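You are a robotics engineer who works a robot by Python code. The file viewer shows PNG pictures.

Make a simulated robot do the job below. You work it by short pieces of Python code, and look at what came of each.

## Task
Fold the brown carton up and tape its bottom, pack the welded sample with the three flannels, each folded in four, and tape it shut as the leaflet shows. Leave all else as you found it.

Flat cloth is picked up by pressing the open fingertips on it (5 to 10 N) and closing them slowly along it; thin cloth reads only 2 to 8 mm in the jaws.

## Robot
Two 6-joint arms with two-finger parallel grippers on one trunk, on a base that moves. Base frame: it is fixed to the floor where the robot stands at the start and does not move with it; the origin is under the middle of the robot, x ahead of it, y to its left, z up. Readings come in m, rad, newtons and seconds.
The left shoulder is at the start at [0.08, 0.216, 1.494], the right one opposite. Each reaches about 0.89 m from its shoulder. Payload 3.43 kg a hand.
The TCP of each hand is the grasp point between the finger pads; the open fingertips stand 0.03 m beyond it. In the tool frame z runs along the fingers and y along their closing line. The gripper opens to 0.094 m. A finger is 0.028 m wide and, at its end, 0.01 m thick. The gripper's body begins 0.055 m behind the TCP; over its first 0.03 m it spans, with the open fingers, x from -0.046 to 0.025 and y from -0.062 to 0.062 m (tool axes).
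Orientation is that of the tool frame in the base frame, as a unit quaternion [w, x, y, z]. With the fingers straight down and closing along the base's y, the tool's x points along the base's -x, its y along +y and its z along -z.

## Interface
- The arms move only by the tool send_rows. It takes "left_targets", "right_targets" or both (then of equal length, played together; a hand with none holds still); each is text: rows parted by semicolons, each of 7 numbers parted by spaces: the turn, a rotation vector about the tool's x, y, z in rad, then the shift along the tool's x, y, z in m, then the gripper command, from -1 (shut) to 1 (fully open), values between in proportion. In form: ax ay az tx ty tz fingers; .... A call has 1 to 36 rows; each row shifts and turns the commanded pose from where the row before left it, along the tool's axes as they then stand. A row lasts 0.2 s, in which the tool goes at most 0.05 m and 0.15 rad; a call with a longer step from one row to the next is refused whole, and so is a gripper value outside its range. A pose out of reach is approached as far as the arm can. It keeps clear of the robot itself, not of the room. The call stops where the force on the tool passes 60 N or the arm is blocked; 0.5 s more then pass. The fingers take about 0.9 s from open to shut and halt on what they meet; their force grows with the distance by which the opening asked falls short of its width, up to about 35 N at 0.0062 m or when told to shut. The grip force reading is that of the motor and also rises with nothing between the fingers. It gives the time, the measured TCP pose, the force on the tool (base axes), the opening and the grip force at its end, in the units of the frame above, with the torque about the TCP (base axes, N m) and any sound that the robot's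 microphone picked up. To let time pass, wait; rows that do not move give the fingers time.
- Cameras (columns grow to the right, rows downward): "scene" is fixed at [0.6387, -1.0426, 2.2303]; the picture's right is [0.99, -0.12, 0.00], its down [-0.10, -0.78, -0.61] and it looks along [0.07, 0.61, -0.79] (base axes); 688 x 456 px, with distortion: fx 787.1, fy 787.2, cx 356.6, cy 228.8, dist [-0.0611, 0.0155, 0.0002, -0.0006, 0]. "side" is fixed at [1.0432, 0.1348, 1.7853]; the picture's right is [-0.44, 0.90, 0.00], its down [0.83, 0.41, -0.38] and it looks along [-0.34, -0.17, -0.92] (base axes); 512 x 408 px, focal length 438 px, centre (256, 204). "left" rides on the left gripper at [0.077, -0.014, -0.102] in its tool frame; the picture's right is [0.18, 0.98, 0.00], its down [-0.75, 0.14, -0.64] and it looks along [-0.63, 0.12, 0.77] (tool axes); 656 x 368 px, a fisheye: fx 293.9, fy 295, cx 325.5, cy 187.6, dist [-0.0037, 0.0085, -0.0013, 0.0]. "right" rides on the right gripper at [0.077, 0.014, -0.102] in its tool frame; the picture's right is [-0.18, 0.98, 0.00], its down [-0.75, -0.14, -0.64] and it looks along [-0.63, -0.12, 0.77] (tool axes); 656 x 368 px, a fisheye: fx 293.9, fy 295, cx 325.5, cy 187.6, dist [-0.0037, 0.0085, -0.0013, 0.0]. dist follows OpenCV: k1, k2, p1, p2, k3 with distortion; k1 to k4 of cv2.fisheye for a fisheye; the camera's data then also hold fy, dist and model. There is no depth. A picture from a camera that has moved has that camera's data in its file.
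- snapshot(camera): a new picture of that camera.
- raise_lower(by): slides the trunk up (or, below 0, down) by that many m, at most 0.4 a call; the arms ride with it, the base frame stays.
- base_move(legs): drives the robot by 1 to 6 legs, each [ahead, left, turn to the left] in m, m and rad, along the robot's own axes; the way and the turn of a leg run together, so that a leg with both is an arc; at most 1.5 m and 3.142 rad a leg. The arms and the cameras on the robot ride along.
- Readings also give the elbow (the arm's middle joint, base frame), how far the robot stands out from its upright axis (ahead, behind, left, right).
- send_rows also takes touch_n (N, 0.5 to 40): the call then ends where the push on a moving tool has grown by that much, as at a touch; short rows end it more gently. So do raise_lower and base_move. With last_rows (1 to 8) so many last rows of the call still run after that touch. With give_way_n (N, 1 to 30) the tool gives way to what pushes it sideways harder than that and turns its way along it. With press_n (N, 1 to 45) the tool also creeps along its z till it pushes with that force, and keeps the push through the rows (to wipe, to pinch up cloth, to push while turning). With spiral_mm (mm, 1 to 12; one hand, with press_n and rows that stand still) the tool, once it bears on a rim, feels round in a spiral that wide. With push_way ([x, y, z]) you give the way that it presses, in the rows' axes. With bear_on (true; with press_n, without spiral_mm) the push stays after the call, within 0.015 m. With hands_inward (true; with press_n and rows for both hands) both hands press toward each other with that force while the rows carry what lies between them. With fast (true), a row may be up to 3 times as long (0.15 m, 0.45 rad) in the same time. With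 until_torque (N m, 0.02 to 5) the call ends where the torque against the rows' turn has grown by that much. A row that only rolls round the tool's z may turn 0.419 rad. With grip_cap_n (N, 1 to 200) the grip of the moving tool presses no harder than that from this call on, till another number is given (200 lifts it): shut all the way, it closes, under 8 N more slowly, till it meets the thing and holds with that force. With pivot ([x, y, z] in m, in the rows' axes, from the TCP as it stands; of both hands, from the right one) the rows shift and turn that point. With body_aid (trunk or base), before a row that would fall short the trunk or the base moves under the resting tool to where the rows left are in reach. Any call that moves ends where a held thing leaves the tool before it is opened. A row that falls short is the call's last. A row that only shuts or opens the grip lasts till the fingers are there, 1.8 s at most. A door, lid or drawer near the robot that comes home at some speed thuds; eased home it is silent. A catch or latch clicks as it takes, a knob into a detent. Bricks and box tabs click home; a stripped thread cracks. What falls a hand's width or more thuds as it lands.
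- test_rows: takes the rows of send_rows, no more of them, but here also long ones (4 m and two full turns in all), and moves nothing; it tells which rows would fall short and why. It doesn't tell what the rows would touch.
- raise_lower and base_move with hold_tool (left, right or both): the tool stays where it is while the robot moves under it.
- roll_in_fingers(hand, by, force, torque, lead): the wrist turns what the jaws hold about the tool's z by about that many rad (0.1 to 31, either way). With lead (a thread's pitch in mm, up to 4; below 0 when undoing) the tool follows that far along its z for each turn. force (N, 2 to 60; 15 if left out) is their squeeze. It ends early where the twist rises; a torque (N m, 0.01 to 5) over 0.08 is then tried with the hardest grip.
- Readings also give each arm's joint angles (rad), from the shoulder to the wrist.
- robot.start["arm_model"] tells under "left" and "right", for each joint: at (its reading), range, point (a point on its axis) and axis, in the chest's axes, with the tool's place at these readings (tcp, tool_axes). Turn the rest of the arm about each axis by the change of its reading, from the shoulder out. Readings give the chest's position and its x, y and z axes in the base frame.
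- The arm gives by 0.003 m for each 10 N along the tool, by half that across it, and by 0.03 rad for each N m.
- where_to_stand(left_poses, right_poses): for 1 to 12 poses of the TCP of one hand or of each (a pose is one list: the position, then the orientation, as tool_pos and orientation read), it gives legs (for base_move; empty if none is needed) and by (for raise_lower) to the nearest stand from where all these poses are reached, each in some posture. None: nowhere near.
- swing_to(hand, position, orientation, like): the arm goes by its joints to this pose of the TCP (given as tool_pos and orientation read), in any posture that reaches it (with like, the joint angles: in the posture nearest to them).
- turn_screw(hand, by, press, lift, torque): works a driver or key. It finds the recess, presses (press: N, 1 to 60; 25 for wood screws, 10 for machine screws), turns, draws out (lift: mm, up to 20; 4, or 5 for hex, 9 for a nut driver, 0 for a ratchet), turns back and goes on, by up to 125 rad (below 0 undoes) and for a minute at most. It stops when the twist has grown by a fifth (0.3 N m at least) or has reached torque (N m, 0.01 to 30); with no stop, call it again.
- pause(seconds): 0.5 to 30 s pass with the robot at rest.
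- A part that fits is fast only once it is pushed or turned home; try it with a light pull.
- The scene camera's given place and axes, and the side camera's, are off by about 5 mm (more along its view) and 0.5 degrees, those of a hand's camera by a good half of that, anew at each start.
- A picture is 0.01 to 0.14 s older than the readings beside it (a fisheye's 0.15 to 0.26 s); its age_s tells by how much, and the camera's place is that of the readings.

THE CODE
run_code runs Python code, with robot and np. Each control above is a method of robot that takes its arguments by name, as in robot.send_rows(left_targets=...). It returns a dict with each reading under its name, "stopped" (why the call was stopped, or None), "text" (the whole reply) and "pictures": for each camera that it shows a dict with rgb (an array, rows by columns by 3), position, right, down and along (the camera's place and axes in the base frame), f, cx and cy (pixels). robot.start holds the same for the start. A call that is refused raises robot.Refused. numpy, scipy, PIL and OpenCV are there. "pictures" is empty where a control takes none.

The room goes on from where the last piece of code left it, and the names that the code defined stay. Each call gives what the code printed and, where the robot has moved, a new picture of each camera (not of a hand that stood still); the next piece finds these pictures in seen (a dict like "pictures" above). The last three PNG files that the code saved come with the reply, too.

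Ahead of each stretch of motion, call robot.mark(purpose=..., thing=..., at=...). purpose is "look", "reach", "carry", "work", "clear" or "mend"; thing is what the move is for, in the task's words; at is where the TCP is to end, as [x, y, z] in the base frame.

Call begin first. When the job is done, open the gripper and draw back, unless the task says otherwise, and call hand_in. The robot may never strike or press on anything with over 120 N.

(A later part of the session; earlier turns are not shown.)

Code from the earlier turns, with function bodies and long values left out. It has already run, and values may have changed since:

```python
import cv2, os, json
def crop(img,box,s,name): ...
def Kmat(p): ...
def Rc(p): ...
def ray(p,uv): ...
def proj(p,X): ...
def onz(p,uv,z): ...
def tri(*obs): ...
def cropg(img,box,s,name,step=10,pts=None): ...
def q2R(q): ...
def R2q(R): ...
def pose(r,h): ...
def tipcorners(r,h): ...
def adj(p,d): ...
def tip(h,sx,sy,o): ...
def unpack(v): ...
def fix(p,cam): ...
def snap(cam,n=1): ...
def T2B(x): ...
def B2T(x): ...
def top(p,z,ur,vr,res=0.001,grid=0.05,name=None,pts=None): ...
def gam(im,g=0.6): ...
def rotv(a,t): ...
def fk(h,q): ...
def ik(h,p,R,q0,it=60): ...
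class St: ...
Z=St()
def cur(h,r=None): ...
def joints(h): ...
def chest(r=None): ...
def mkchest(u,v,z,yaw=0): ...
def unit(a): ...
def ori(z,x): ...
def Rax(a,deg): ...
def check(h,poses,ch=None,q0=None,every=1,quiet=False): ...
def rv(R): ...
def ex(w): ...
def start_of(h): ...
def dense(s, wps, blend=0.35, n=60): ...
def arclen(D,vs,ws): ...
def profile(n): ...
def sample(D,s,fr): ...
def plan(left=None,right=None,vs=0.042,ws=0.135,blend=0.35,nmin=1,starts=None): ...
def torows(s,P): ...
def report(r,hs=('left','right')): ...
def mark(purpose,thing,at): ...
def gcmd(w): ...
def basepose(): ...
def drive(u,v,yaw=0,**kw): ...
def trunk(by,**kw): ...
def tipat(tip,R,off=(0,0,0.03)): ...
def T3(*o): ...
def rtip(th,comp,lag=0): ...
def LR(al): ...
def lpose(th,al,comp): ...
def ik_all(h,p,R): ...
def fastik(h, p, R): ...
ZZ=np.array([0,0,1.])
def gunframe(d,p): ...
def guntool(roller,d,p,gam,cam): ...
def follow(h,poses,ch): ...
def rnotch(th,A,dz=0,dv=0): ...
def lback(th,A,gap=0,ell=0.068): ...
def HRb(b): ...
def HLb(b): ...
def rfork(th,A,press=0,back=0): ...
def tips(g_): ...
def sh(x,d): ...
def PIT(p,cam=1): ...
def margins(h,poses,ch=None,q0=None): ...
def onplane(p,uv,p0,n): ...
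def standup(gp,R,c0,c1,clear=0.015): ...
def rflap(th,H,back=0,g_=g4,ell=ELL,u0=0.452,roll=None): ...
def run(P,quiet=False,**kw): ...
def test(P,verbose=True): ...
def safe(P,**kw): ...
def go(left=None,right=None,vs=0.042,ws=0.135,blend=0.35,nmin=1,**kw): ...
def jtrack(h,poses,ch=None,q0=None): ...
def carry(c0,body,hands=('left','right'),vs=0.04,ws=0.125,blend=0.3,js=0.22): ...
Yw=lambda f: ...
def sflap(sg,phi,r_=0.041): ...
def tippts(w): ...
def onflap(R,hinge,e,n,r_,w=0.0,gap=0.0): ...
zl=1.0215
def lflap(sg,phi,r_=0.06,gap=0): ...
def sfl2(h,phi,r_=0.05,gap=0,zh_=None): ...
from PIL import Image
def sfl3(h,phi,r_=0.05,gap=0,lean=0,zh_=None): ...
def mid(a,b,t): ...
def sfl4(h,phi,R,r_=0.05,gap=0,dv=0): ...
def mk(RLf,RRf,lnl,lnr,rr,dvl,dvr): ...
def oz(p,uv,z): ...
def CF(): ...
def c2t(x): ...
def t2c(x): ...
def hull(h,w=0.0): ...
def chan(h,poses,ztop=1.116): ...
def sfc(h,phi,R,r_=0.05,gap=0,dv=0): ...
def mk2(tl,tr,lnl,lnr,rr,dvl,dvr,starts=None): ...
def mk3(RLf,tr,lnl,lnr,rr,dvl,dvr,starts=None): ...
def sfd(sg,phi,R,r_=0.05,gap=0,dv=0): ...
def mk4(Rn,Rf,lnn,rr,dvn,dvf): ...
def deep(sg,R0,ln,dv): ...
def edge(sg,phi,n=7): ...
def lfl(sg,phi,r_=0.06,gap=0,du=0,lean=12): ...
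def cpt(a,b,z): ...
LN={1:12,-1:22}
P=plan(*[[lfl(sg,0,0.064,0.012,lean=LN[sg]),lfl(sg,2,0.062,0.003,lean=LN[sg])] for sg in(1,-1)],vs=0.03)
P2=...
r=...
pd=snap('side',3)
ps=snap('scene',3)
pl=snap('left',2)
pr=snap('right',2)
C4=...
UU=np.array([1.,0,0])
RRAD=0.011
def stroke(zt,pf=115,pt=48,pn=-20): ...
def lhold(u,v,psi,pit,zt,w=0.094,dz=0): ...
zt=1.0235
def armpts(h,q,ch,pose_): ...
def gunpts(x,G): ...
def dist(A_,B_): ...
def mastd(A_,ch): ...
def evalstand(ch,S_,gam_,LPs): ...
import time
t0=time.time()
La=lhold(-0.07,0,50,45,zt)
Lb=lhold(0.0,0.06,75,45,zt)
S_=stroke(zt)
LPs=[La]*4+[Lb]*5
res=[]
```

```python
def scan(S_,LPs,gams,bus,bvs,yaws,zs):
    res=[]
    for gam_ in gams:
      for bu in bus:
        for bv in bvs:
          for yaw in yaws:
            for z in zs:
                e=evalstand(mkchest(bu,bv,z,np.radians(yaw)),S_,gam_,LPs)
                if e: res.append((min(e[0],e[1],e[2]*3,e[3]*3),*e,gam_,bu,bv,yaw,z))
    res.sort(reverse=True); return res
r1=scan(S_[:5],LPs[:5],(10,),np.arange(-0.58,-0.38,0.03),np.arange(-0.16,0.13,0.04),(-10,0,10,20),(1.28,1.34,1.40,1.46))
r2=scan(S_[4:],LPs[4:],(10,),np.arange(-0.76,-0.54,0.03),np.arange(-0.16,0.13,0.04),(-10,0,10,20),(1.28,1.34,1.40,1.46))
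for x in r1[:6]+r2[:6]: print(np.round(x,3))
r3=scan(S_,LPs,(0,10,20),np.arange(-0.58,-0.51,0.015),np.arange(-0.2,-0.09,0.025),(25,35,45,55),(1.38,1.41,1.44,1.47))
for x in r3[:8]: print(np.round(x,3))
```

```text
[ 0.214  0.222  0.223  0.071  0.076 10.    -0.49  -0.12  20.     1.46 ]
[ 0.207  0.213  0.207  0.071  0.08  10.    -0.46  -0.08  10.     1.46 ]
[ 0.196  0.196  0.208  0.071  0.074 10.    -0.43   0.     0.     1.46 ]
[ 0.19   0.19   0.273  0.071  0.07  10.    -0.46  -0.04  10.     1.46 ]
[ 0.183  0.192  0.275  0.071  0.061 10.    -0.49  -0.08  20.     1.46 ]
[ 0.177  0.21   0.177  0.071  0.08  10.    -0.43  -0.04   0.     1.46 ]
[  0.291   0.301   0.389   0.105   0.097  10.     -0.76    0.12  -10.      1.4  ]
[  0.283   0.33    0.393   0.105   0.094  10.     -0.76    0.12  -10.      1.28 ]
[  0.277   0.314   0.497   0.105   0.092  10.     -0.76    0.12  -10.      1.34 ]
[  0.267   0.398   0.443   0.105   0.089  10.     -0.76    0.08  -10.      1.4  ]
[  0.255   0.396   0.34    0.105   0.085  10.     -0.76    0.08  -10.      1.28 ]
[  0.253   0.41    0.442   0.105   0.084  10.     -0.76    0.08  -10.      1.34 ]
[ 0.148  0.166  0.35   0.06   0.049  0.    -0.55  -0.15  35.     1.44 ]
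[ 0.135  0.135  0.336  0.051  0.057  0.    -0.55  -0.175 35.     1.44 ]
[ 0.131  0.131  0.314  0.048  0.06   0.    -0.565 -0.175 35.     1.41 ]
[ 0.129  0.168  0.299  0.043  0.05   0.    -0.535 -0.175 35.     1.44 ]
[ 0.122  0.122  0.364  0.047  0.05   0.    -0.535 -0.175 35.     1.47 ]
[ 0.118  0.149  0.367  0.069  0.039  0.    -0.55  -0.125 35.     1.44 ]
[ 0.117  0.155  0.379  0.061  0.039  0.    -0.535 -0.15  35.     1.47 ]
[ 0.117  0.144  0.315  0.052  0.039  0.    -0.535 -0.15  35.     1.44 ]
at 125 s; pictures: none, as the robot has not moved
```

```python
CC=np.array([0.6276,-0.2013]); CY=10.2
for h in('left','right'):
    p,R=t2c(cur(h)); X=p+tippts(0)@R.T; print(h,X[np.argmin(X[:,2])].round(4))
pd=snap('side',6); ps=snap('scene',6)
cropg(pd['rgb'],(376,280,512,380),9,'a.png',10); cropg(ps['rgb'],(290,35,400,135),9,'b.png',10)
top(pd,0.862,(0.80,0.98),(-0.02,0.30),res=0.0003,grid=0.02,name='c.png');
```

```text
left [-0.0057  0.0194  1.0304]
right [-0.0042 -0.0387  1.0306]
at 125 s; pictures: a.png, b.png, c.png
```

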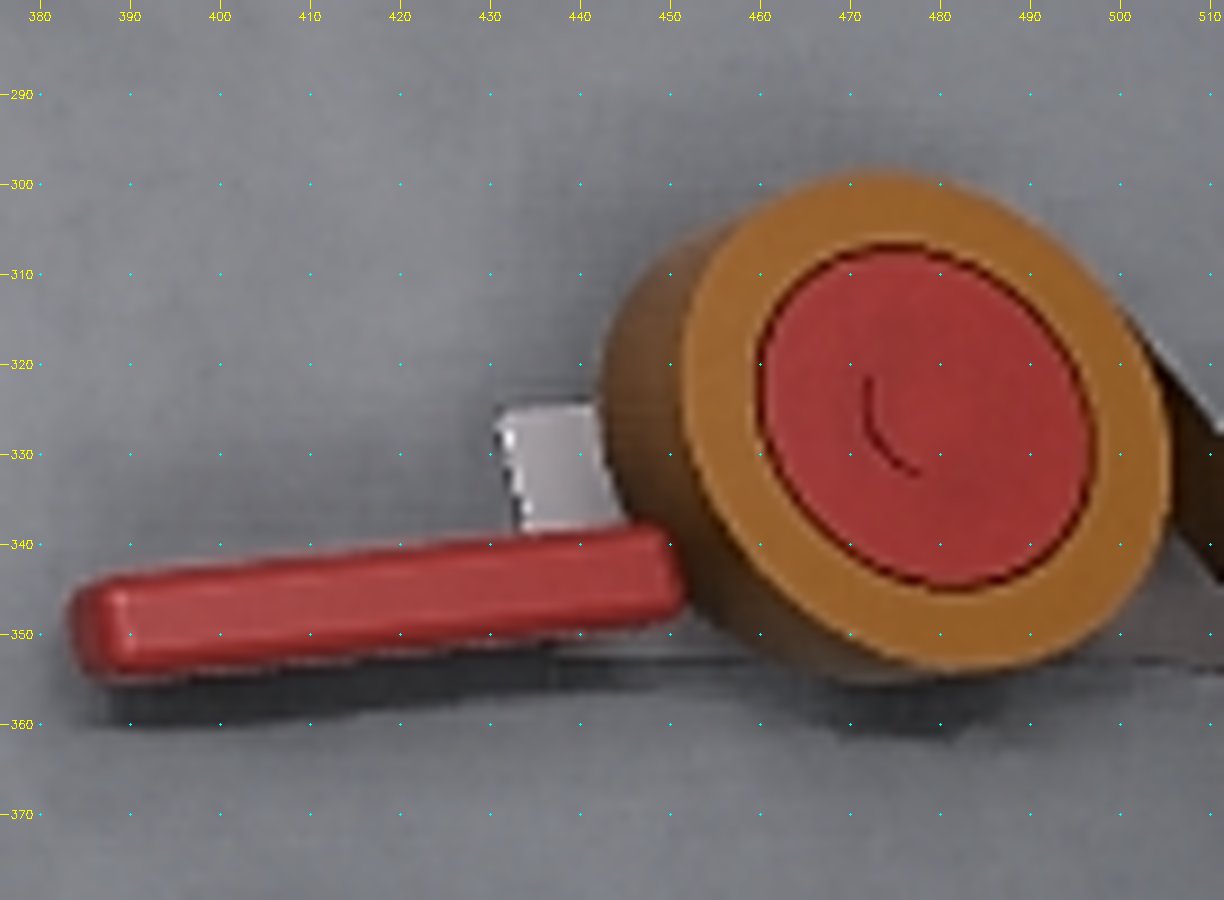

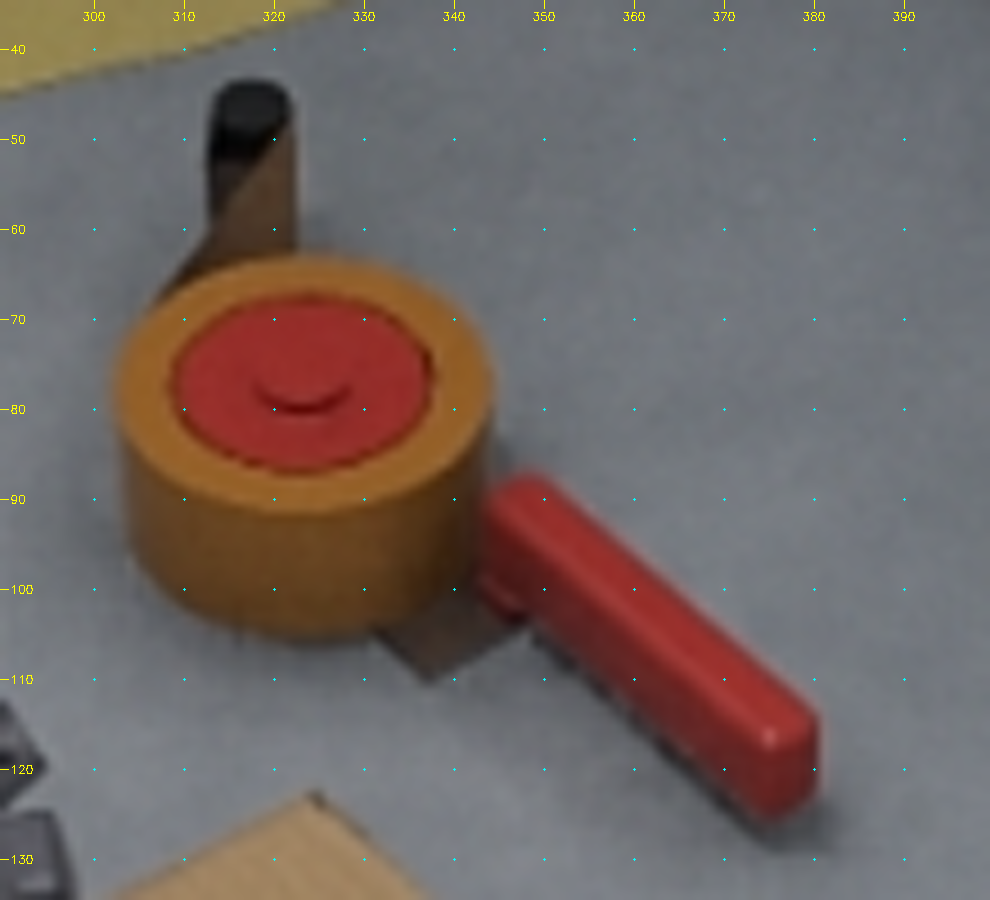

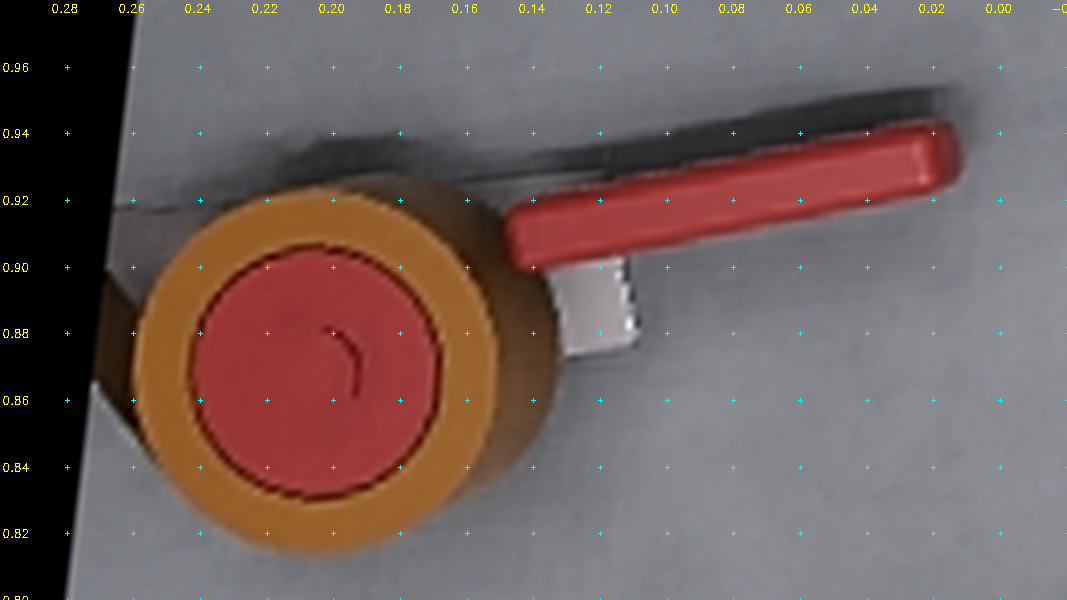

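```python
print('end',T3((pd,(388.5,348.8)),(ps,(375.7,114.3))))
print('front',T3((pd,(447.5,343)),(ps,(348.3,89.8))))
print('hub',T3((pd,(478.3,326)),(ps,(323.2,77))))
print('plate corner',T3((pd,(430.8,325.3)),(ps,(337,110.5))))
print('roller top',oz(ps,(317.6,46.3),0.871),oz(ps,(317.6,46.3),0.874))
cropg(pl['rgb'],(40,180,140,360),6,'a.png',10)
print(oz(pl,(91,205),0.862),oz(pl,(88,271),0.862),oz(pl,(73,345),0.871))
```

```text
end (array([0.9307, 0.0227, 0.8657]), [0.0021, 0.0021])
front (array([0.9102, 0.1387, 0.8633]), [0.0017, 0.0017])
hub (array([0.8709, 0.2002, 0.8728]), [0.0001, 0.0001])
plate corner (array([0.871 , 0.1242, 0.8198]), [0.0006, 0.0006])
roller top [0.9118 0.3186 0.871 ] [0.9103 0.3153 0.874 ]
[0.9205 0.0213 0.862 ] [0.8955 0.1278 0.862 ] [0.9051 0.3125 0.871 ]
at 125 s; pictures: a.png
```

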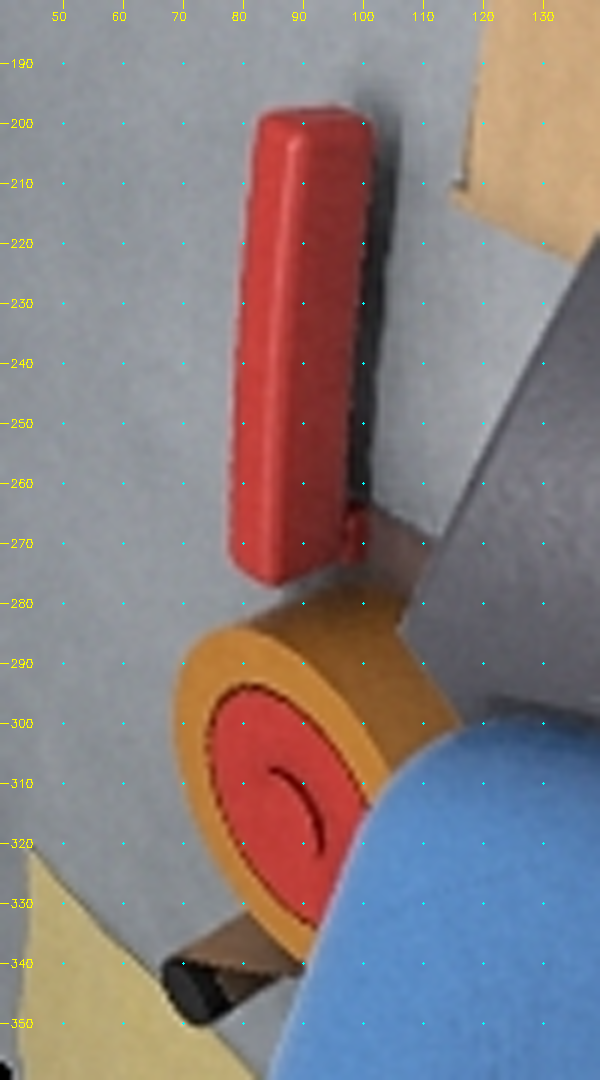

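```python
def rebase(x,B_from,B_to):
    # pose x (table frame) when the base stands at B_from -> pose with the same arm posture at B_to
    Q=Rax('z',B_to[2]-B_from[2]); return (np.r_[B_to[:2],0]+Q@(x[0]-np.r_[B_from[:2],0]),Q@x[1])+tuple(x[2:])
def bnow():
    c,C=chest(); return np.array([c[0],c[1],np.degrees(np.arctan2(C[1,0],C[0,0]))])
B0=bnow(); B1=np.array([0.24,-0.04,45.]); B2=np.r_[cpt(-0.55,-0.15,0)[:2],CY+35]; print(B0,B1,B2)
hh=unit(np.array([0.178,-0.984,0])); ga=np.radians(10)
RG=ori(-ZZ*np.cos(ga)-hh*np.sin(ga),-hh); PG=np.array([0.9138,0.119,0.858])
arm=unit(np.array([0.45,0.25,0])); RH=rotv(np.cross(ZZ,arm),-np.radians(16))@RG
hov=(np.array([0.895,0.10,1.145]),RH,gcmd(0.05))
print('grasp',margins('right',[hov,(PG+[0,0,0.1],RG),(PG,RG)],mkchest(*B1[:2],1.461,np.radians(45))))
def lhold(u,v,psi,pit,zt,w=0.094,dz=0):
    R=Rax('z',-psi)@PIT(pit,-1); X=tippts(w)@R.T; p=np.array([u,v,zt+dz])-np.r_[(R@[-0.014,0,0.03])[:2],X[:,2].min()]
    return (p,R,gcmd(w))
ch2=mkchest(*B2[:2],1.45,np.radians(B2[2]))
Lr=c2t(lhold(-0.07,0.03,50,48,zt,dz=0.10))
print('left',margins('left',[Lr,c2t(lhold(-0.07,0,50,48,zt)),c2t(lhold(0,0.06,75,48,zt))],ch2))
W={}
for h,sg in(('left',1),('right',-1)):
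    p,R=t2c(cur(h)); X=p+tippts(0)@R.T; k=np.argmin(X[:,2]); hinge=np.array([0,sg*0.09,zl]); d=X[k]-hinge; w=[]
    for a,gp in((15,0),(30,0.002),(42,0.008)):
        Q=Rax('u',-sg*a); nrm=Q@np.array([0,sg*0.09,1.0]); q=hinge+Q@d+gp*nrm
        w.append(c2t((p+q-X[k],R,-1)))
    W[h]=w
W['right']+=[(W['right'][-1][0]+[0,-0.06,0.035],mid(W['right'][-1][1],rebase(hov,B1,B0)[1],0.2),-0.6),rebase(hov,B1,B0)]
Lrel=rebase(Lr,B2,B0); print('Lrel',Lrel[0].round(3),'R hov',rebase(hov,B1,B0)[0].round(3))
Lpart=(np.array([0.53,-0.13,1.165]),mid(W['left'][-1][1],Lrel[1],0.8),1)
W['left']+=[(W['left'][-1][0]+[-0.005,0.015,0.04],None,-0.6),Lpart]
P=plan(W['left'],W['right'],vs=0.036)
for h in P:
    print(len(P[h]),margins(h,P[h]))
    print([ (lambda X:(X[np.argmin(X[:,2])].round(3)).tolist())(t2c(x)[0]+tippts(0)@t2c(x)[1].T) for x in P[h]])
test(P)
```

```text
[ 0.0302 -0.1698 -1.0452] [ 0.24 -0.04 45.  ] [ 0.1129 -0.4463 45.2   ]
grasp mar [1.49 1.58 0.67 2.65 0.01 1.1 ]  min|q6| 1.29 maxdq 0.68 Dmax 0.657 end [ 0.35  0.55  0.78  0.18 -1.29  1.78]
left mar [1.35 1.44 0.72 2.13 0.23 0.6 ]  min|q6| 1.52 maxdq 0.70 Dmax 0.633 end [-0.39  0.71  0.99  0.74 -1.65  1.69]
Lrel [ 0.524 -0.297  1.155] R hov [ 0.586 -0.544  1.145]
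12 mar [1.63 1.45 0.53 2.1  0.02 0.77]  min|q6| 1.50 maxdq 0.06 Dmax 0.509 end [-0.09  0.3   2.04  0.76 -1.98  2.23]
[[-0.005, 0.02, 1.034], [-0.006, 0.025, 1.05], [-0.006, 0.036, 1.068], [-0.006, 0.05, 1.084], [-0.007, 0.058, 1.103], [-0.013, 0.065, 1.119], [-0.027, 0.068, 1.124], [-0.042, 0.071, 1.126], [-0.057, 0.073, 1.128], [-0.067, 0.076, 1.131], [-0.079, 0.078, 1.132], [-0.084, 0.078, 1.133]]
12 mar [1.49 1.5  0.66 2.2  0.01 1.11]  min|q6| 1.61 maxdq 0.07 Dmax 0.524 end [ 0.38  0.42  1.9   0.22 -1.99  1.9 ]
[[-0.004, -0.041, 1.038], [-0.004, -0.054, 1.059], [-0.007, -0.081, 1.078], [-0.013, -0.11, 1.094], [-0.022, -0.142, 1.103], [-0.035, -0.174, 1.104], [-0.049, -0.206, 1.106], [-0.062, -0.238, 1.107], [-0.076, -0.27, 1.109], [-0.089, -0.301, 1.11], [-0.1, -0.325, 1.112], [-0.104, -0.336, 1.112]]
TEST: every row is in reach
at 125 s; pictures: scene, side
```

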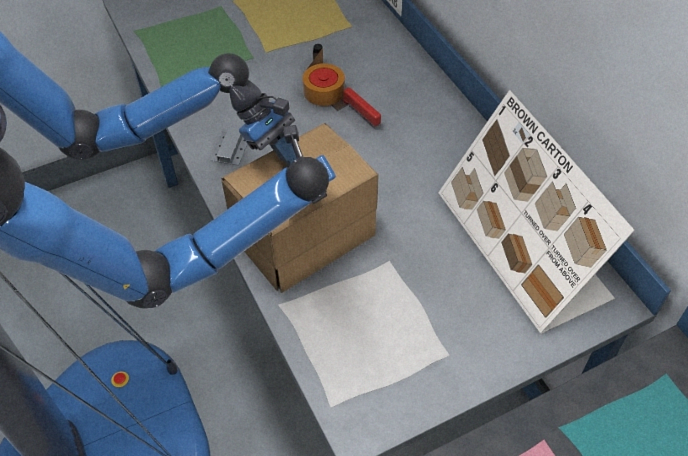

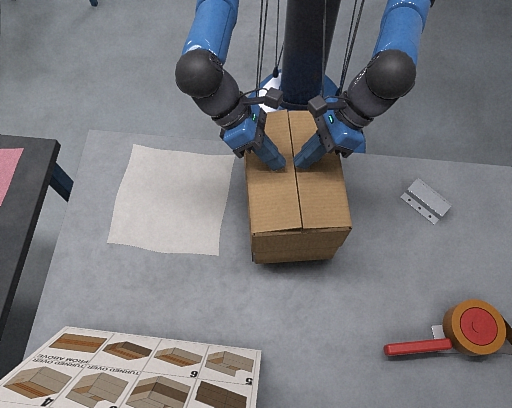

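```python
B1=np.array([0.22,-0.02,45.])
RH=rotv(np.cross(ZZ,arm),-np.radians(10))@RG
hov=(np.array([0.935,0.125,1.15]),RH,gcmd(0.055))
print('grasp',margins('right',[hov,(PG+[0,0,0.1],RG),(PG,RG)],mkchest(*B1[:2],1.461,np.radians(45))))
Wa={h:W[h][:3] for h in W}
Pa=plan(Wa['left'],Wa['right'],vs=0.02)
hv=rebase(hov,B1,B0)
Wb={'right':[(Wa['right'][-1][0]+[0,-0.06,0.04],mid(Wa['right'][-1][1],hv[1],0.2),-0.6),hv],
    'left':[(Wa['left'][-1][0]+[-0.003,0.015,0.035],None,-0.6),(np.array([0.56,-0.15,1.16]),Rax('v',-6)@mid(Wa['left'][-1][1],Lrel[1],0.7),1)]}
Pb=plan(Wb['left'],Wb['right'],starts={h:Pa[h][-1] for h in Pa})
P={h:Pa[h]+Pb[h] for h in Pa}
for h in P: print(len(P[h]),margins(h,P[h]))
q=jtrack('right',P['right'])[-1]; A_=armpts('right',q,chest(),hv); print('lowest arm',(A_[:,2]-A_[:,3]).min(), hv[0])
mark('reach','tape gun',hv[0])
r=safe(P)
```

```text
grasp mar [1.46 1.55 0.65 2.65 0.02 1.14]  min|q6| 1.26 maxdq 0.47 Dmax 0.665 end [ 0.4   0.6   0.69  0.18 -1.26  1.73]
15 mar [1.63 1.46 0.58 2.2  0.16 0.79]  min|q6| 1.51 maxdq 0.04 Dmax 0.509 end [-0.14  0.31  1.99  0.66 -1.84  2.16]
15 mar [1.46 1.5  0.8  2.19 0.01 1.14]  min|q6| 1.59 maxdq 0.07 Dmax 0.530 end [ 0.41  0.62  1.59  0.21 -1.99  1.86]
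lowest arm 1.1298779560774275 [ 0.6308 -0.5839  1.15  ]
t=128.4 stopped=None
 l p=[ 0.5594 -0.1491  1.1605] F=[0.6 1.1 0. ] T=[-0.18  0.21  0.12] gap=0.0938 fg=0.0 q=[-0.14  0.31  2.    0.67 -1.85  2.16] dev=[-0.6  0.9  0.5] 0.005
 r p=[ 0.633  -0.5835  1.1483] F=[-1.2  0.8 -0.1] T=[ 0.13 -0.17 -0.08] gap=0.0557 fg=0.0 q=[ 0.41  0.62  1.58  0.22 -1.99  1.86] dev=[ 2.2  0.4 -1.7] 0.005
 left joints allow a turn about the tool's z of: [5.061, -0.698] | right joints allow a turn about the tool's z of: [1.047, -4.712] | stops so far: 2, the hardest at 78 N
at 128 s; pictures: scene, right, left, side
```

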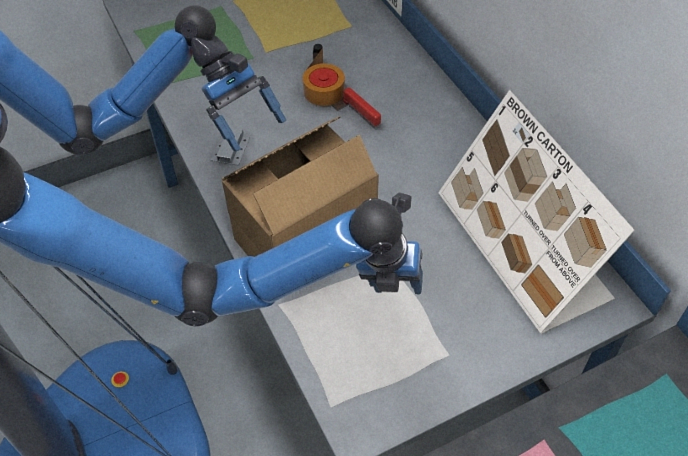

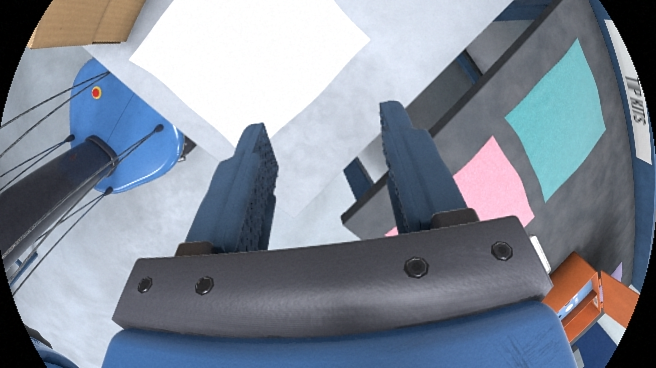

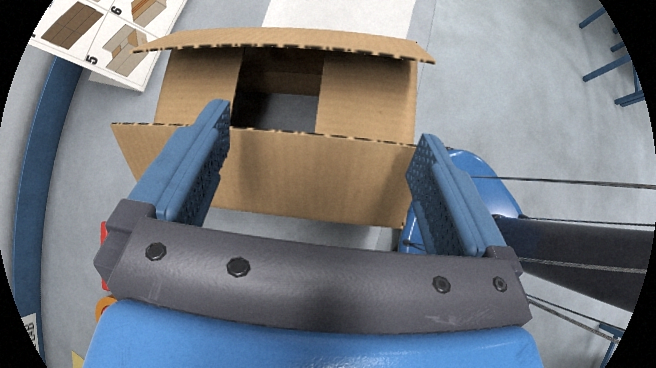

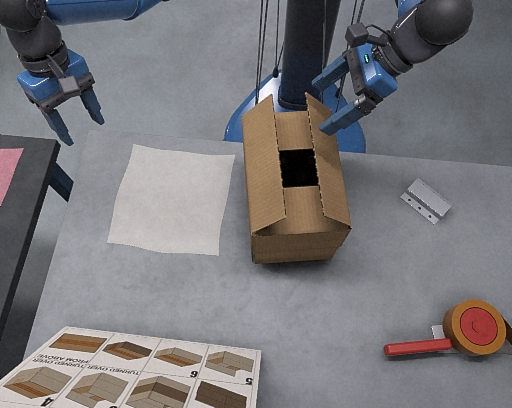

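```python
pd=snap('side',3); ps=snap('scene',3); pl=snap('left',2)
tips=[T3((pd,(286,217.5)),(ps,(359,137)),(pl,(132,50))),T3((pd,(323,214.5)),(ps,(340,118)),(pl,(111,124))),T3((pd,(272,94.5)),(ps,(255,193)),(pl,(434,62))),T3((pd,(305,93)),(ps,(239,172)))]
for t,e in tips: print(t2c((t,np.eye(3)))[0].round(4),e)
def sweep(Bt,n=11):
    B=bnow(); th=np.radians(Bt[2]-B[2]); d=Bt[:2]-B[:2]; out=[]
    M=lambda a:np.array([[np.sin(a),np.cos(a)-1],[1-np.cos(a),np.sin(a)]])
    w=np.linalg.solve(M(th),d) if abs(th)>1e-4 else None
    for t in np.linspace(0,1,n): out.append(np.r_[B[:2]+(M(th*t)@w if w is not None else d*t),B[2]+np.degrees(th)*t])
    return out
B0=bnow()
for B in sweep(B1):
    e=B2T(np.array(Z.r['right_elbow'])) if 'right_elbow' in Z.r else None
    print(B.round(3),'R',rebase(cur('right'),B0,B)[0].round(3),'L',rebase(cur('left'),B0,B)[0].round(3))
print([k for k in Z.r.keys()])
print(Z.r['text'][-900:])
```

```text
[ 0.1257 -0.0357  1.0867] [0.0032, 0.0019, 0.0024]
[0.127  0.0303 1.0878] [0.0008, 0.0018, 0.0017]
[-0.1257 -0.035   1.0899] [0.0019, 0.0023, 0.0027]
[-0.1206  0.0281  1.0911] [0.0019, 0.0019]
[ 0.031 -0.169 -1.045] R [ 0.633 -0.583  1.148] L [ 0.559 -0.149  1.16 ]
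[ 0.055 -0.162  3.559] R [ 0.688 -0.526  1.148] L [ 0.58  -0.099  1.16 ]
[ 0.078 -0.152  8.164] R [ 0.738 -0.465  1.148] L [ 0.596 -0.048  1.16 ]
[ 0.1   -0.141 12.768] R [ 0.783 -0.4    1.148] L [0.608 0.004 1.16 ]
[ 0.121 -0.128 17.373] R [ 0.823 -0.331  1.148] L [0.615 0.058 1.16 ]
[ 0.141 -0.114 21.977] R [ 0.857 -0.26   1.148] L [0.619 0.111 1.16 ]
[ 0.16  -0.098 26.582] R [ 0.885 -0.186  1.148] L [0.618 0.165 1.16 ]
[ 0.177 -0.08  31.186] R [ 0.907 -0.11   1.148] L [0.613 0.218 1.16 ]
[ 0.193 -0.061 35.791] R [ 0.923 -0.032  1.148] L [0.603 0.271 1.16 ]
[ 0.207 -0.041 40.395] R [0.932 0.046 1.148] L [0.59  0.323 1.16 ]
[ 0.22 -0.02 45.  ] R [0.936 0.125 1.148] L [0.572 0.374 1.16 ]
['stopped', 'text', 'time_s', 'left_tool_pos', 'left_orientation', 'left_wrist_force', 'left_torque', 'left_finger_gap', 'left_finger_force', 'left_joint angles', 'left_elbow', 'right_tool_pos', 'right_orientation', 'right_wrist_force', 'right_torque', 'right_finger_gap', 'right_finger_force', 'right_joint angles', 'right_elbow', "left joints allow a turn about the tool's z of", "right joints allow a turn about the tool's z of", 'trunk travel left (down, up)', 'robot x, y, heading', 'stands out', 'chest position', 'chest axes', 'stops so far', 'pictures', 'bad']
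0.14, 0.12]
left_finger_gap: 0.0938
left_finger_force: 0.0
left_joint angles: [-0.14, 0.311, 0.0, 1.995, 0.668, -1.847, 2.162]
left_elbow: [0.236, 0.111, 1.128]
right_tool_pos: [0.7965, -0.3267, 1.1483]
right_orientation: [-0.006, 0.784, 0.605, 0.14]
right_wrist_force: [-1.4, 0.3, -0.1]
right_torque: [0.18, -0.11, -0.08]
right_finger_gap: 0.0557
right_finger_force: 0.0
right_joint angles: [0.412, 0.621, 0.0, 1.58, 0.215, -1.99, 1.861]
right_elbow: [0.475, -0.343, 1.188]
left joints allow a turn about the tool's z of: [5.061, -0.698]
right joints allow a turn about the tool's z of: [1.047, -4.712]
trunk travel left (down, up): [-0.794, 0.046]
robot x, y, heading: [0.0883, -0.147, 0.34]
stands out: [0.66, 0.41, 0.34, 0.48]
chest position: [0.0884, -0.1477, 1.4614]
chest axes: [[0.9437, 0.3309, -0.0003], [-0.3309, 0.9437, -0.0002], [0.0002, 0.0003, 1.0]]
stops so far: 2, the hardest at 78 N
at 128 s; pictures: none, as the robot has not moved
```

```python
mark('reach','tape gun',hov[0])
r=drive(B1[0],B1[1],np.radians(45))
pr=snap('right',3)
Image.fromarray(cv2.resize(pr['rgb'],None,fx=2,fy=2,interpolation=cv2.INTER_CUBIC)).save('a.png')
```

```text
t=131.8 stopped=None
 l p=[0.569  0.3744 1.1602] F=[-0.4  1.1 -0.3] T=[-0.29 -0.1   0.17] gap=0.0938 fg=0.0 q=[-0.14  0.31  1.99  0.67 -1.85  2.16]
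 r p=[0.9323 0.1265 1.1484] F=[-0.4 -0.2 -0.3] T=[ 0.23 -0.    0.07] gap=0.0557 fg=0.0 q=[ 0.41  0.62  1.58  0.22 -1.99  1.86]
 stops so far: 2, the hardest at 78 N
base (array([ 0.2183, -0.0251]), np.float64(0.7885119296270819)) [ 0.2179 -0.0207  1.4614]
at 132 s; pictures: scene, right, left, side, a.png
```

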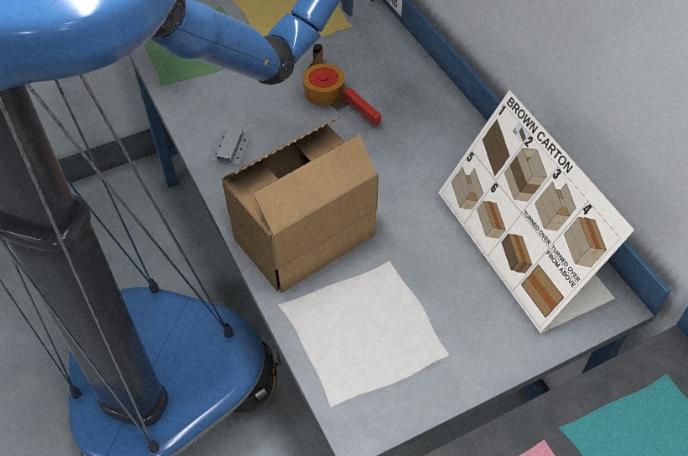

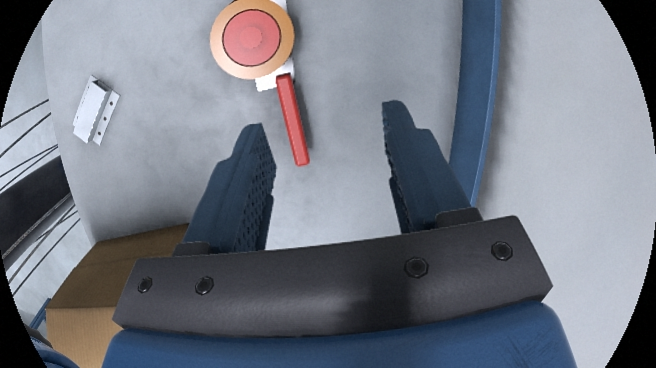

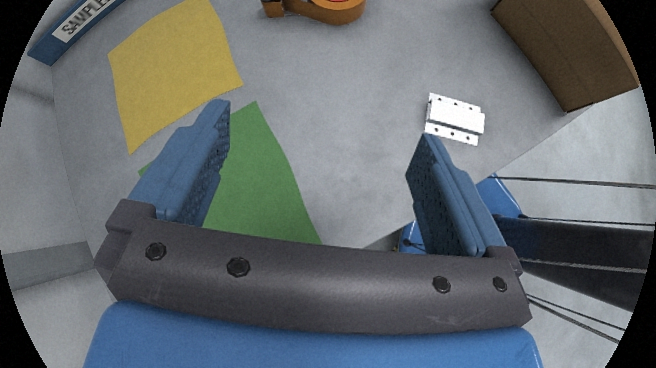

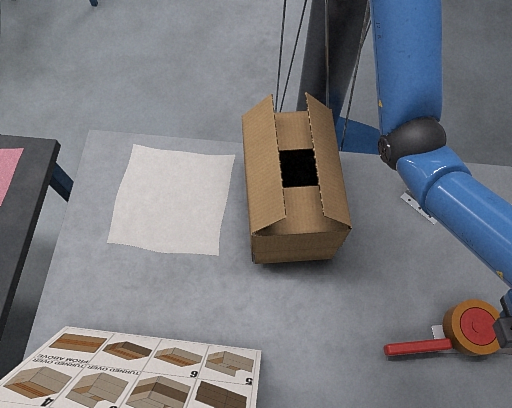

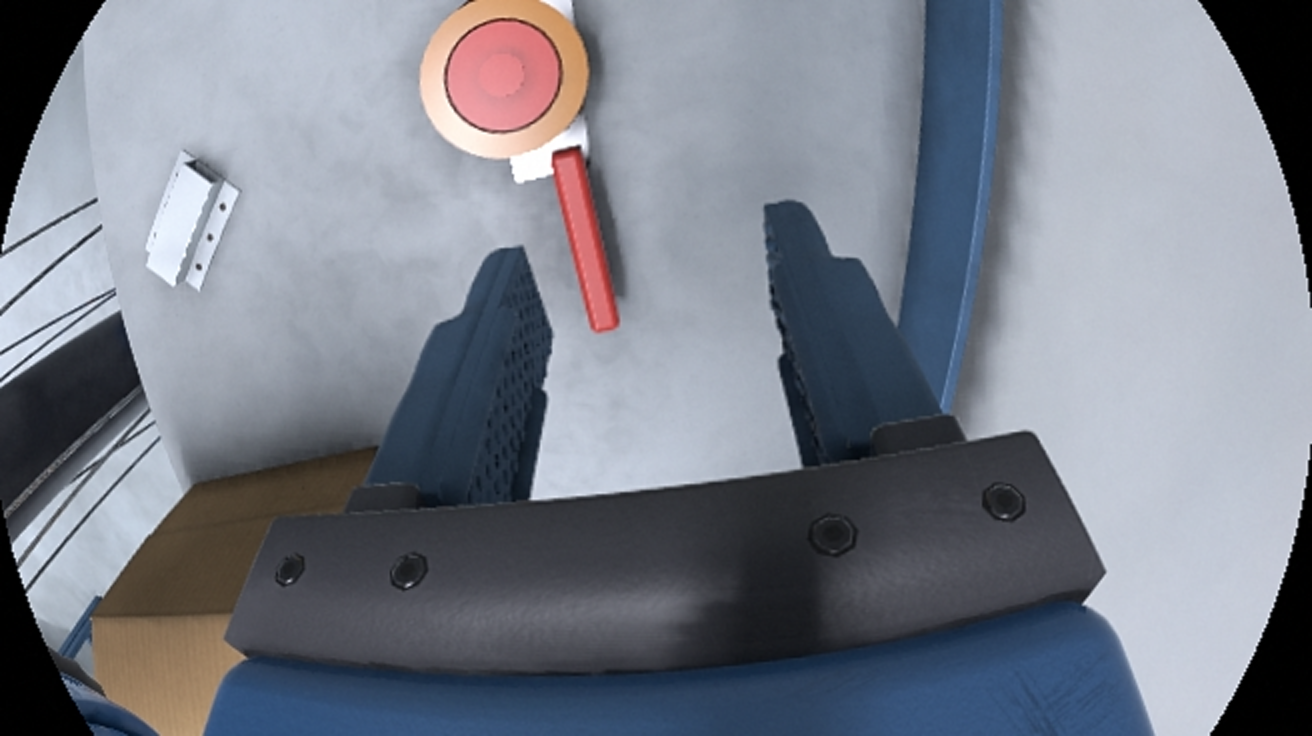

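```python
pl=snap('left',3)
cropg(pr['rgb'],(200,0,330,175),7,'a.png',10)
cropg(pl['rgb'],(240,0,380,50),9,'b.png',10)
print('hub',oz(pr,(251.5,37.3),0.8728).round(4))
for uv in[(283.5,76),(302.3,163.5)]: print(oz(pr,uv,0.863).round(4))
top(pr,0.863,(0.80,0.98),(-0.02,0.30),res=0.0003,grid=0.02,name='c.png',pts=[PG]);
```

```text
hub [0.8707 0.2006 0.8728]
[0.9098 0.1471 0.863 ]
[0.9315 0.0227 0.863 ]
at 132 s; pictures: a.png, b.png, c.png
```

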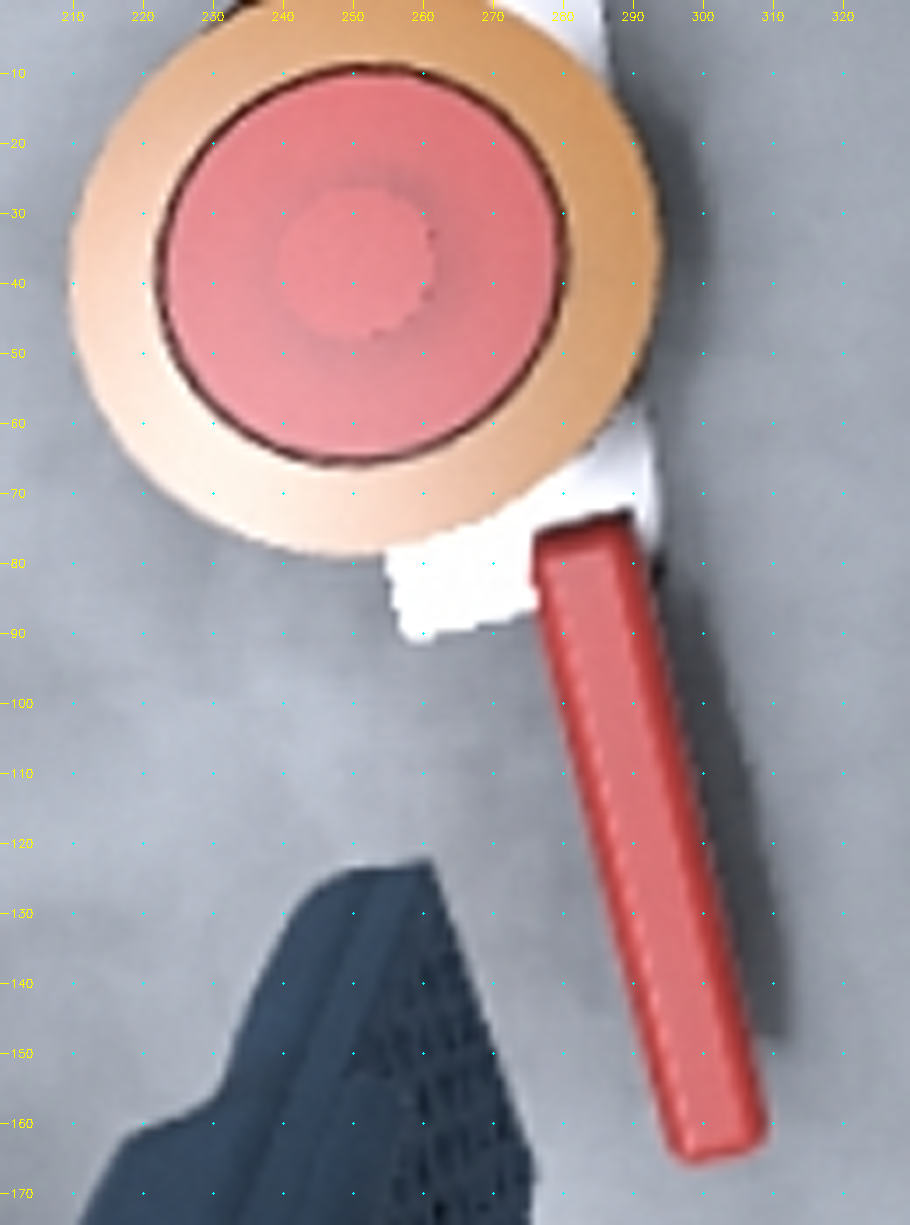

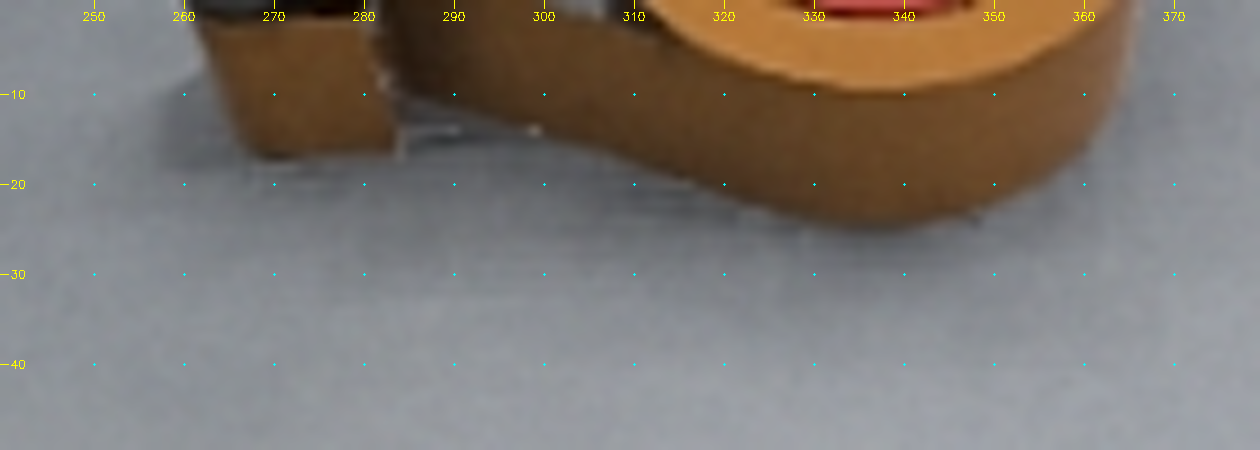

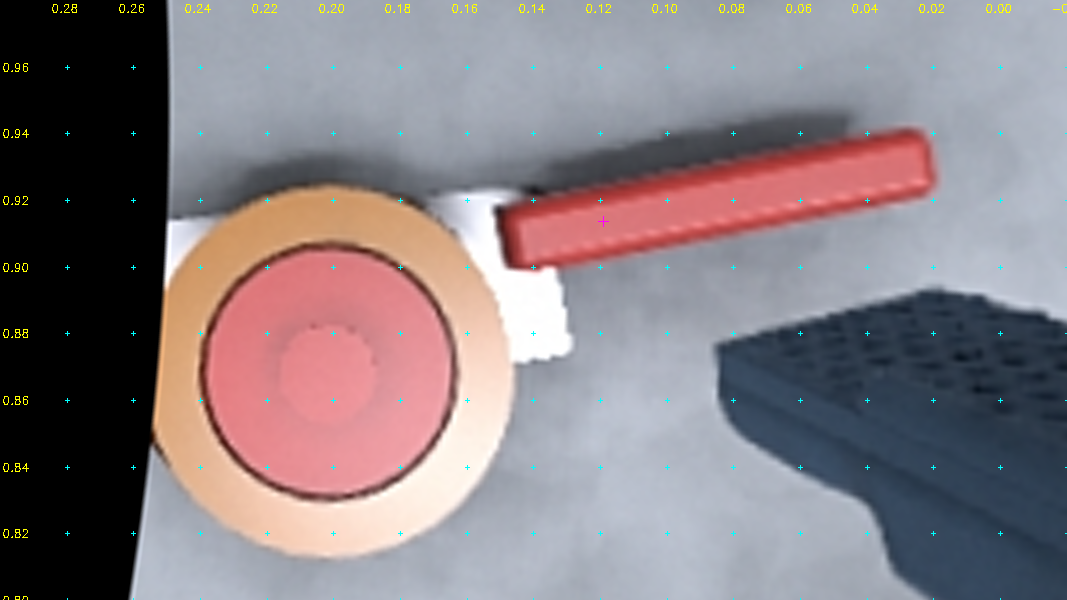

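```python
PG=np.array([0.9143,0.119,0.8585])
mark('reach','tape gun',PG)
P=plan(right=[(PG+[0,-0.006,0.11],RG,gcmd(0.05)),(PG,RG,gcmd(0.046))])
P['right']+=[(PG,RG,-1)]
print(margins('right',P['right']))
r=safe(P)
pr=snap('right',2); pl=snap('left',2)
```

```text
mar [1.45 1.55 0.63 2.65 0.04 1.15]  min|q6| 1.25 maxdq 0.17 Dmax 0.667 end [ 0.4   0.62  0.67  0.18 -1.25  1.72]
t=134.4 stopped=None
 r p=[0.9142 0.1177 0.859 ] F=[-2.   0.2  1.5] T=[ 0.02 -0.08 -0.09] gap=0.0262 fg=35.1 q=[ 0.4   0.62  0.66  0.18 -1.25  1.72] dev=[-0.1 -1.3  0.5] 0.004
 right joints allow a turn about the tool's z of: [1.222, -4.712] | stops so far: 2, the hardest at 78 N
at 134 s; pictures: scene, right, side
```

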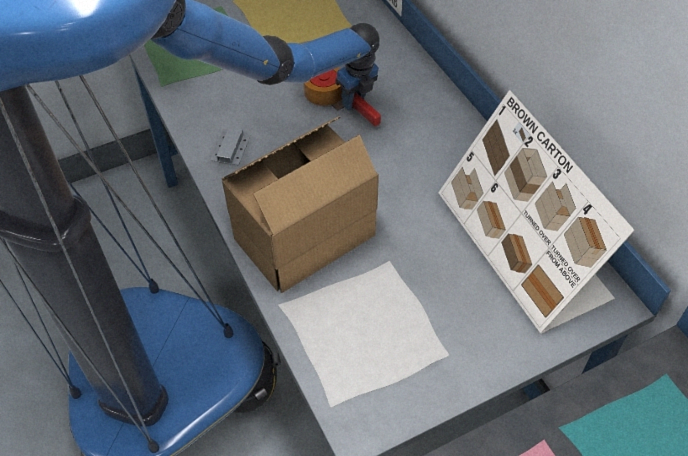

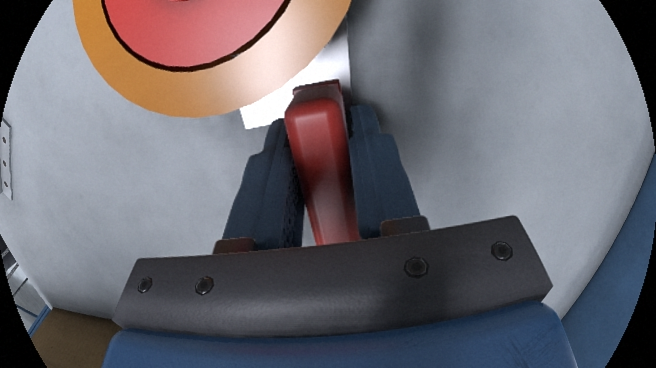

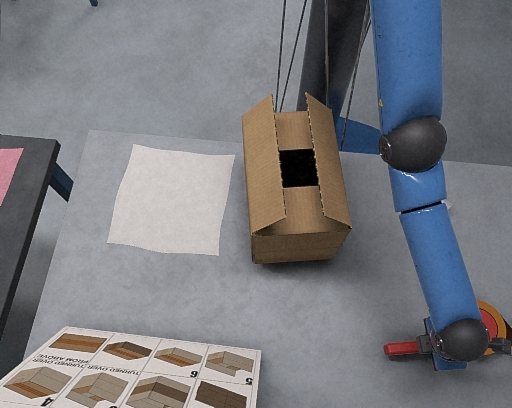

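```python
pg0,Rg0=cur('right'); GUNHOME=(pg0.copy(),Rg0.copy()); prG=pr
roll0=np.array([0.911,0.317,0.8465]); G0=np.c_[[0,-1,0],[1,0,0],[0,0,-1.]]
GT={'x':Rg0.T@(roll0-pg0),'G':Rg0.T@G0}; print(GT)
def gtool(x,p,frame=True):
    G=gunframe(-UU,p); R=G@GT['G'].T; o=(np.array(x,float)-R@GT['x'],R,-1)
    return c2t(o) if frame else o
def gunof(pose_):
    p,R=pose_[:2]; return p+R@GT['x'],R@GT['G']
ch2=mkchest(*B2[:2],1.45,np.radians(B2[2]))
m,Q=follow('right',[gtool([0.18,0,1.06],110)[:2]]+[gtool(x,p)[:2] for x,p in stroke(zt)],ch2); print(m); print(Q.round(2))
print(joints('right').round(2))
```

```text
{'x': array([0.1915, 0.0325, 0.0466]), 'G': array([[-0.9689, -0.1753, -0.1748],
       [-0.1786,  0.9839,  0.0033],
       [-0.1714, -0.0344,  0.9846]])}
-0.07788443545839221
[[ 0.5   0.86  0.96 -1.76  1.54  2.  ]
 [ 0.5   0.78  0.79 -1.74  1.5   1.85]
 [ 0.49  0.67  1.21 -1.77  1.53  2.01]
 [ 0.47  0.39  1.74 -1.82  1.49  1.85]
 [ 0.39 -0.07  2.2  -1.87  1.35  1.41]
 [ 0.28 -0.37  2.38 -1.88  1.2   1.18]
 [ 0.03 -0.67  2.49 -1.9   0.91  0.97]
 [-0.77 -0.85  2.36 -1.03  0.02 -0.27]
 [-1.21 -0.73  1.93  0.83  0.58 -2.54]
 [-0.96 -0.51  1.35  0.2   0.84 -2.24]]
[ 0.4   0.62  0.66  0.18 -1.25  1.72]
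at 134 s; pictures: none, as the robot has not moved
```

```python
def densify(S_,k=3):
    o=[]
    for (a,p),(b,q) in zip(S_[:-1],S_[1:]): o+=[(a+(b-a)*t,p+(q-p)*t) for t in np.arange(k)/k]
    return o+[S_[-1]]
def evalstand(ch,S_,LPs):
    RP=[gtool(x,p,False) for x,p in S_]
    m,Q=follow('right',[x[:2] for x in RP],ch)
    if m<0.02: return None
    ml,Ql=follow('left',[x[:2] for x in LPs],ch)
    if ml<0.02: return None
    c1=c2=9
    for i in range(0,len(S_),3):
        (x,p),rp,q=S_[i],RP[i],Q[i]; j=0 if x[0]>0.06 else 1
        A_=np.vstack([armpts('right',q,ch,rp)[8:],gunpts(x,gunframe(-UU,p))]); B_=armpts('left',Ql[j],ch,LPs[j])
        c1=min(c1,dist(A_,B_[:17])); c2=min(c2,mastd(A_,ch))
    return m,ml,c1,c2,np.abs(Q[:,4]).min()
def scan(S_,LPs,bus,bvs,yaws,zs):
    res=[]
    for bu in bus:
        for bv in bvs:
          for yaw in yaws:
            for z in zs:
                e=evalstand(mkchest(bu,bv,z,np.radians(yaw)),S_,LPs)
                if e: res.append((min(e[0],e[1],e[2]*3,e[3]*3,e[4]-0.25),*e,bu,bv,yaw,z))
    res.sort(reverse=True); return res
LPs=[lhold(-0.07,0,50,48,zt),lhold(0,0.06,75,48,zt)]
SD=densify(stroke(zt)); t0=time.time()
r3=scan(SD,LPs,np.arange(-0.60,-0.47,0.02),np.arange(-0.26,-0.02,0.04),(10,20,30,40),(1.34,1.39,1.44,1.49))
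for x in r3[:8]: print(np.round(x,3))
print(time.time()-t0)
```

```text
[ 0.053  0.053  0.356  0.063  0.027  0.342 -0.56  -0.1   30.     1.44 ]
[ 0.04   0.16   0.271  0.063  0.013  0.318 -0.54  -0.14  40.     1.49 ]
[ 0.03   0.14   0.13   0.01   0.018  0.297 -0.54  -0.26  40.     1.44 ]
[ 0.026  0.052  0.104  0.063  0.025  0.276 -0.58  -0.14  40.     1.44 ]
[ 0.022  0.116  0.426  0.063  0.007  0.321 -0.54  -0.1   30.     1.49 ]
[ 0.021  0.05   0.254  0.061  0.007  0.271 -0.54  -0.1   20.     1.44 ]
[ 0.017  0.027  0.316  0.063  0.007  0.267 -0.54  -0.1   30.     1.44 ]
[-0.006  0.124  0.283 -0.002 -0.001  0.335 -0.52  -0.26  40.     1.44 ]
1.6934304237365723
at 134 s; pictures: none, as the robot has not moved
```

```python
r1=scan(SD[:13],LPs,np.arange(-0.58,-0.40,0.03),np.arange(-0.12,0.13,0.06),(-10,0,10,20),(1.34,1.40,1.46))
r2=scan(SD[12:],LPs,np.arange(-0.76,-0.57,0.03),np.arange(-0.12,0.13,0.06),(-10,0,10,20),(1.34,1.40,1.46))
for x in r1[:6]+r2[:6]: print(np.round(x,3))
pairs=[(min(a[0],b[0]),a[6],b[6],a[7],a[8],a[9]) for a in r1 for b in r2 if abs(a[7]-b[7])<1e-6 and a[8]==b[8] and a[9]==b[9]]
pairs.sort(reverse=True)
for x in pairs[:14]: print(np.round(x,3))
```

```text
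[ 0.183  0.183  0.206  0.063  0.075  1.097 -0.49  -0.12  20.     1.46 ]
[ 0.165  0.165  0.203  0.063  0.07   1.473 -0.43   0.     0.     1.46 ]
[ 0.164  0.164  0.217  0.063  0.074  1.26  -0.46  -0.06  10.     1.46 ]
[ 0.16   0.185  0.16   0.063  0.079  1.195 -0.43  -0.06   0.     1.46 ]
[ 0.142  0.142  0.239  0.063  0.07   1.298 -0.49  -0.06  10.     1.46 ]
[ 0.132  0.132  0.245  0.063  0.068  1.155 -0.52  -0.12  20.     1.46 ]
[  0.268   0.268   0.294   0.097   0.096   1.652  -0.76    0.12  -10.      1.4  ]
[  0.252   0.412   0.376   0.097   0.084   1.533  -0.76    0.06  -10.      1.4  ]
[  0.247   0.277   0.247   0.097   0.09    1.664  -0.76    0.12  -10.      1.34 ]
[ 0.241  0.506  0.409  0.092  0.08   1.121 -0.67  -0.06   0.     1.46 ]
[  0.24    0.246   0.258   0.097   0.08    1.667  -0.73    0.12  -10.      1.4  ]
[  0.238   0.239   0.38    0.082   0.079   1.149  -0.7    -0.06  -10.      1.46 ]
[ 0.183 -0.49  -0.61  -0.12  20.     1.46 ]
[ 0.183 -0.49  -0.64  -0.12  20.     1.46 ]
[ 0.165 -0.43  -0.64   0.     0.     1.46 ]
[ 0.165 -0.43  -0.67   0.     0.     1.46 ]
[ 0.165 -0.43  -0.7    0.     0.     1.46 ]
[ 0.165 -0.43  -0.73   0.     0.     1.46 ]
[ 0.164 -0.46  -0.61  -0.06  10.     1.46 ]
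[ 0.164 -0.46  -0.64  -0.06  10.     1.46 ]
[ 0.164 -0.46  -0.67  -0.06  10.     1.46 ]
[ 0.16 -0.43 -0.61 -0.06  0.    1.46]
[ 0.16 -0.43 -0.64 -0.06  0.    1.46]
[ 0.16 -0.43 -0.67 -0.06  0.    1.46]
[ 0.16 -0.43 -0.7  -0.06  0.    1.46]
[ 0.16 -0.43 -0.73 -0.06  0.    1.46]
at 134 s; pictures: none, as the robot has not moved
```

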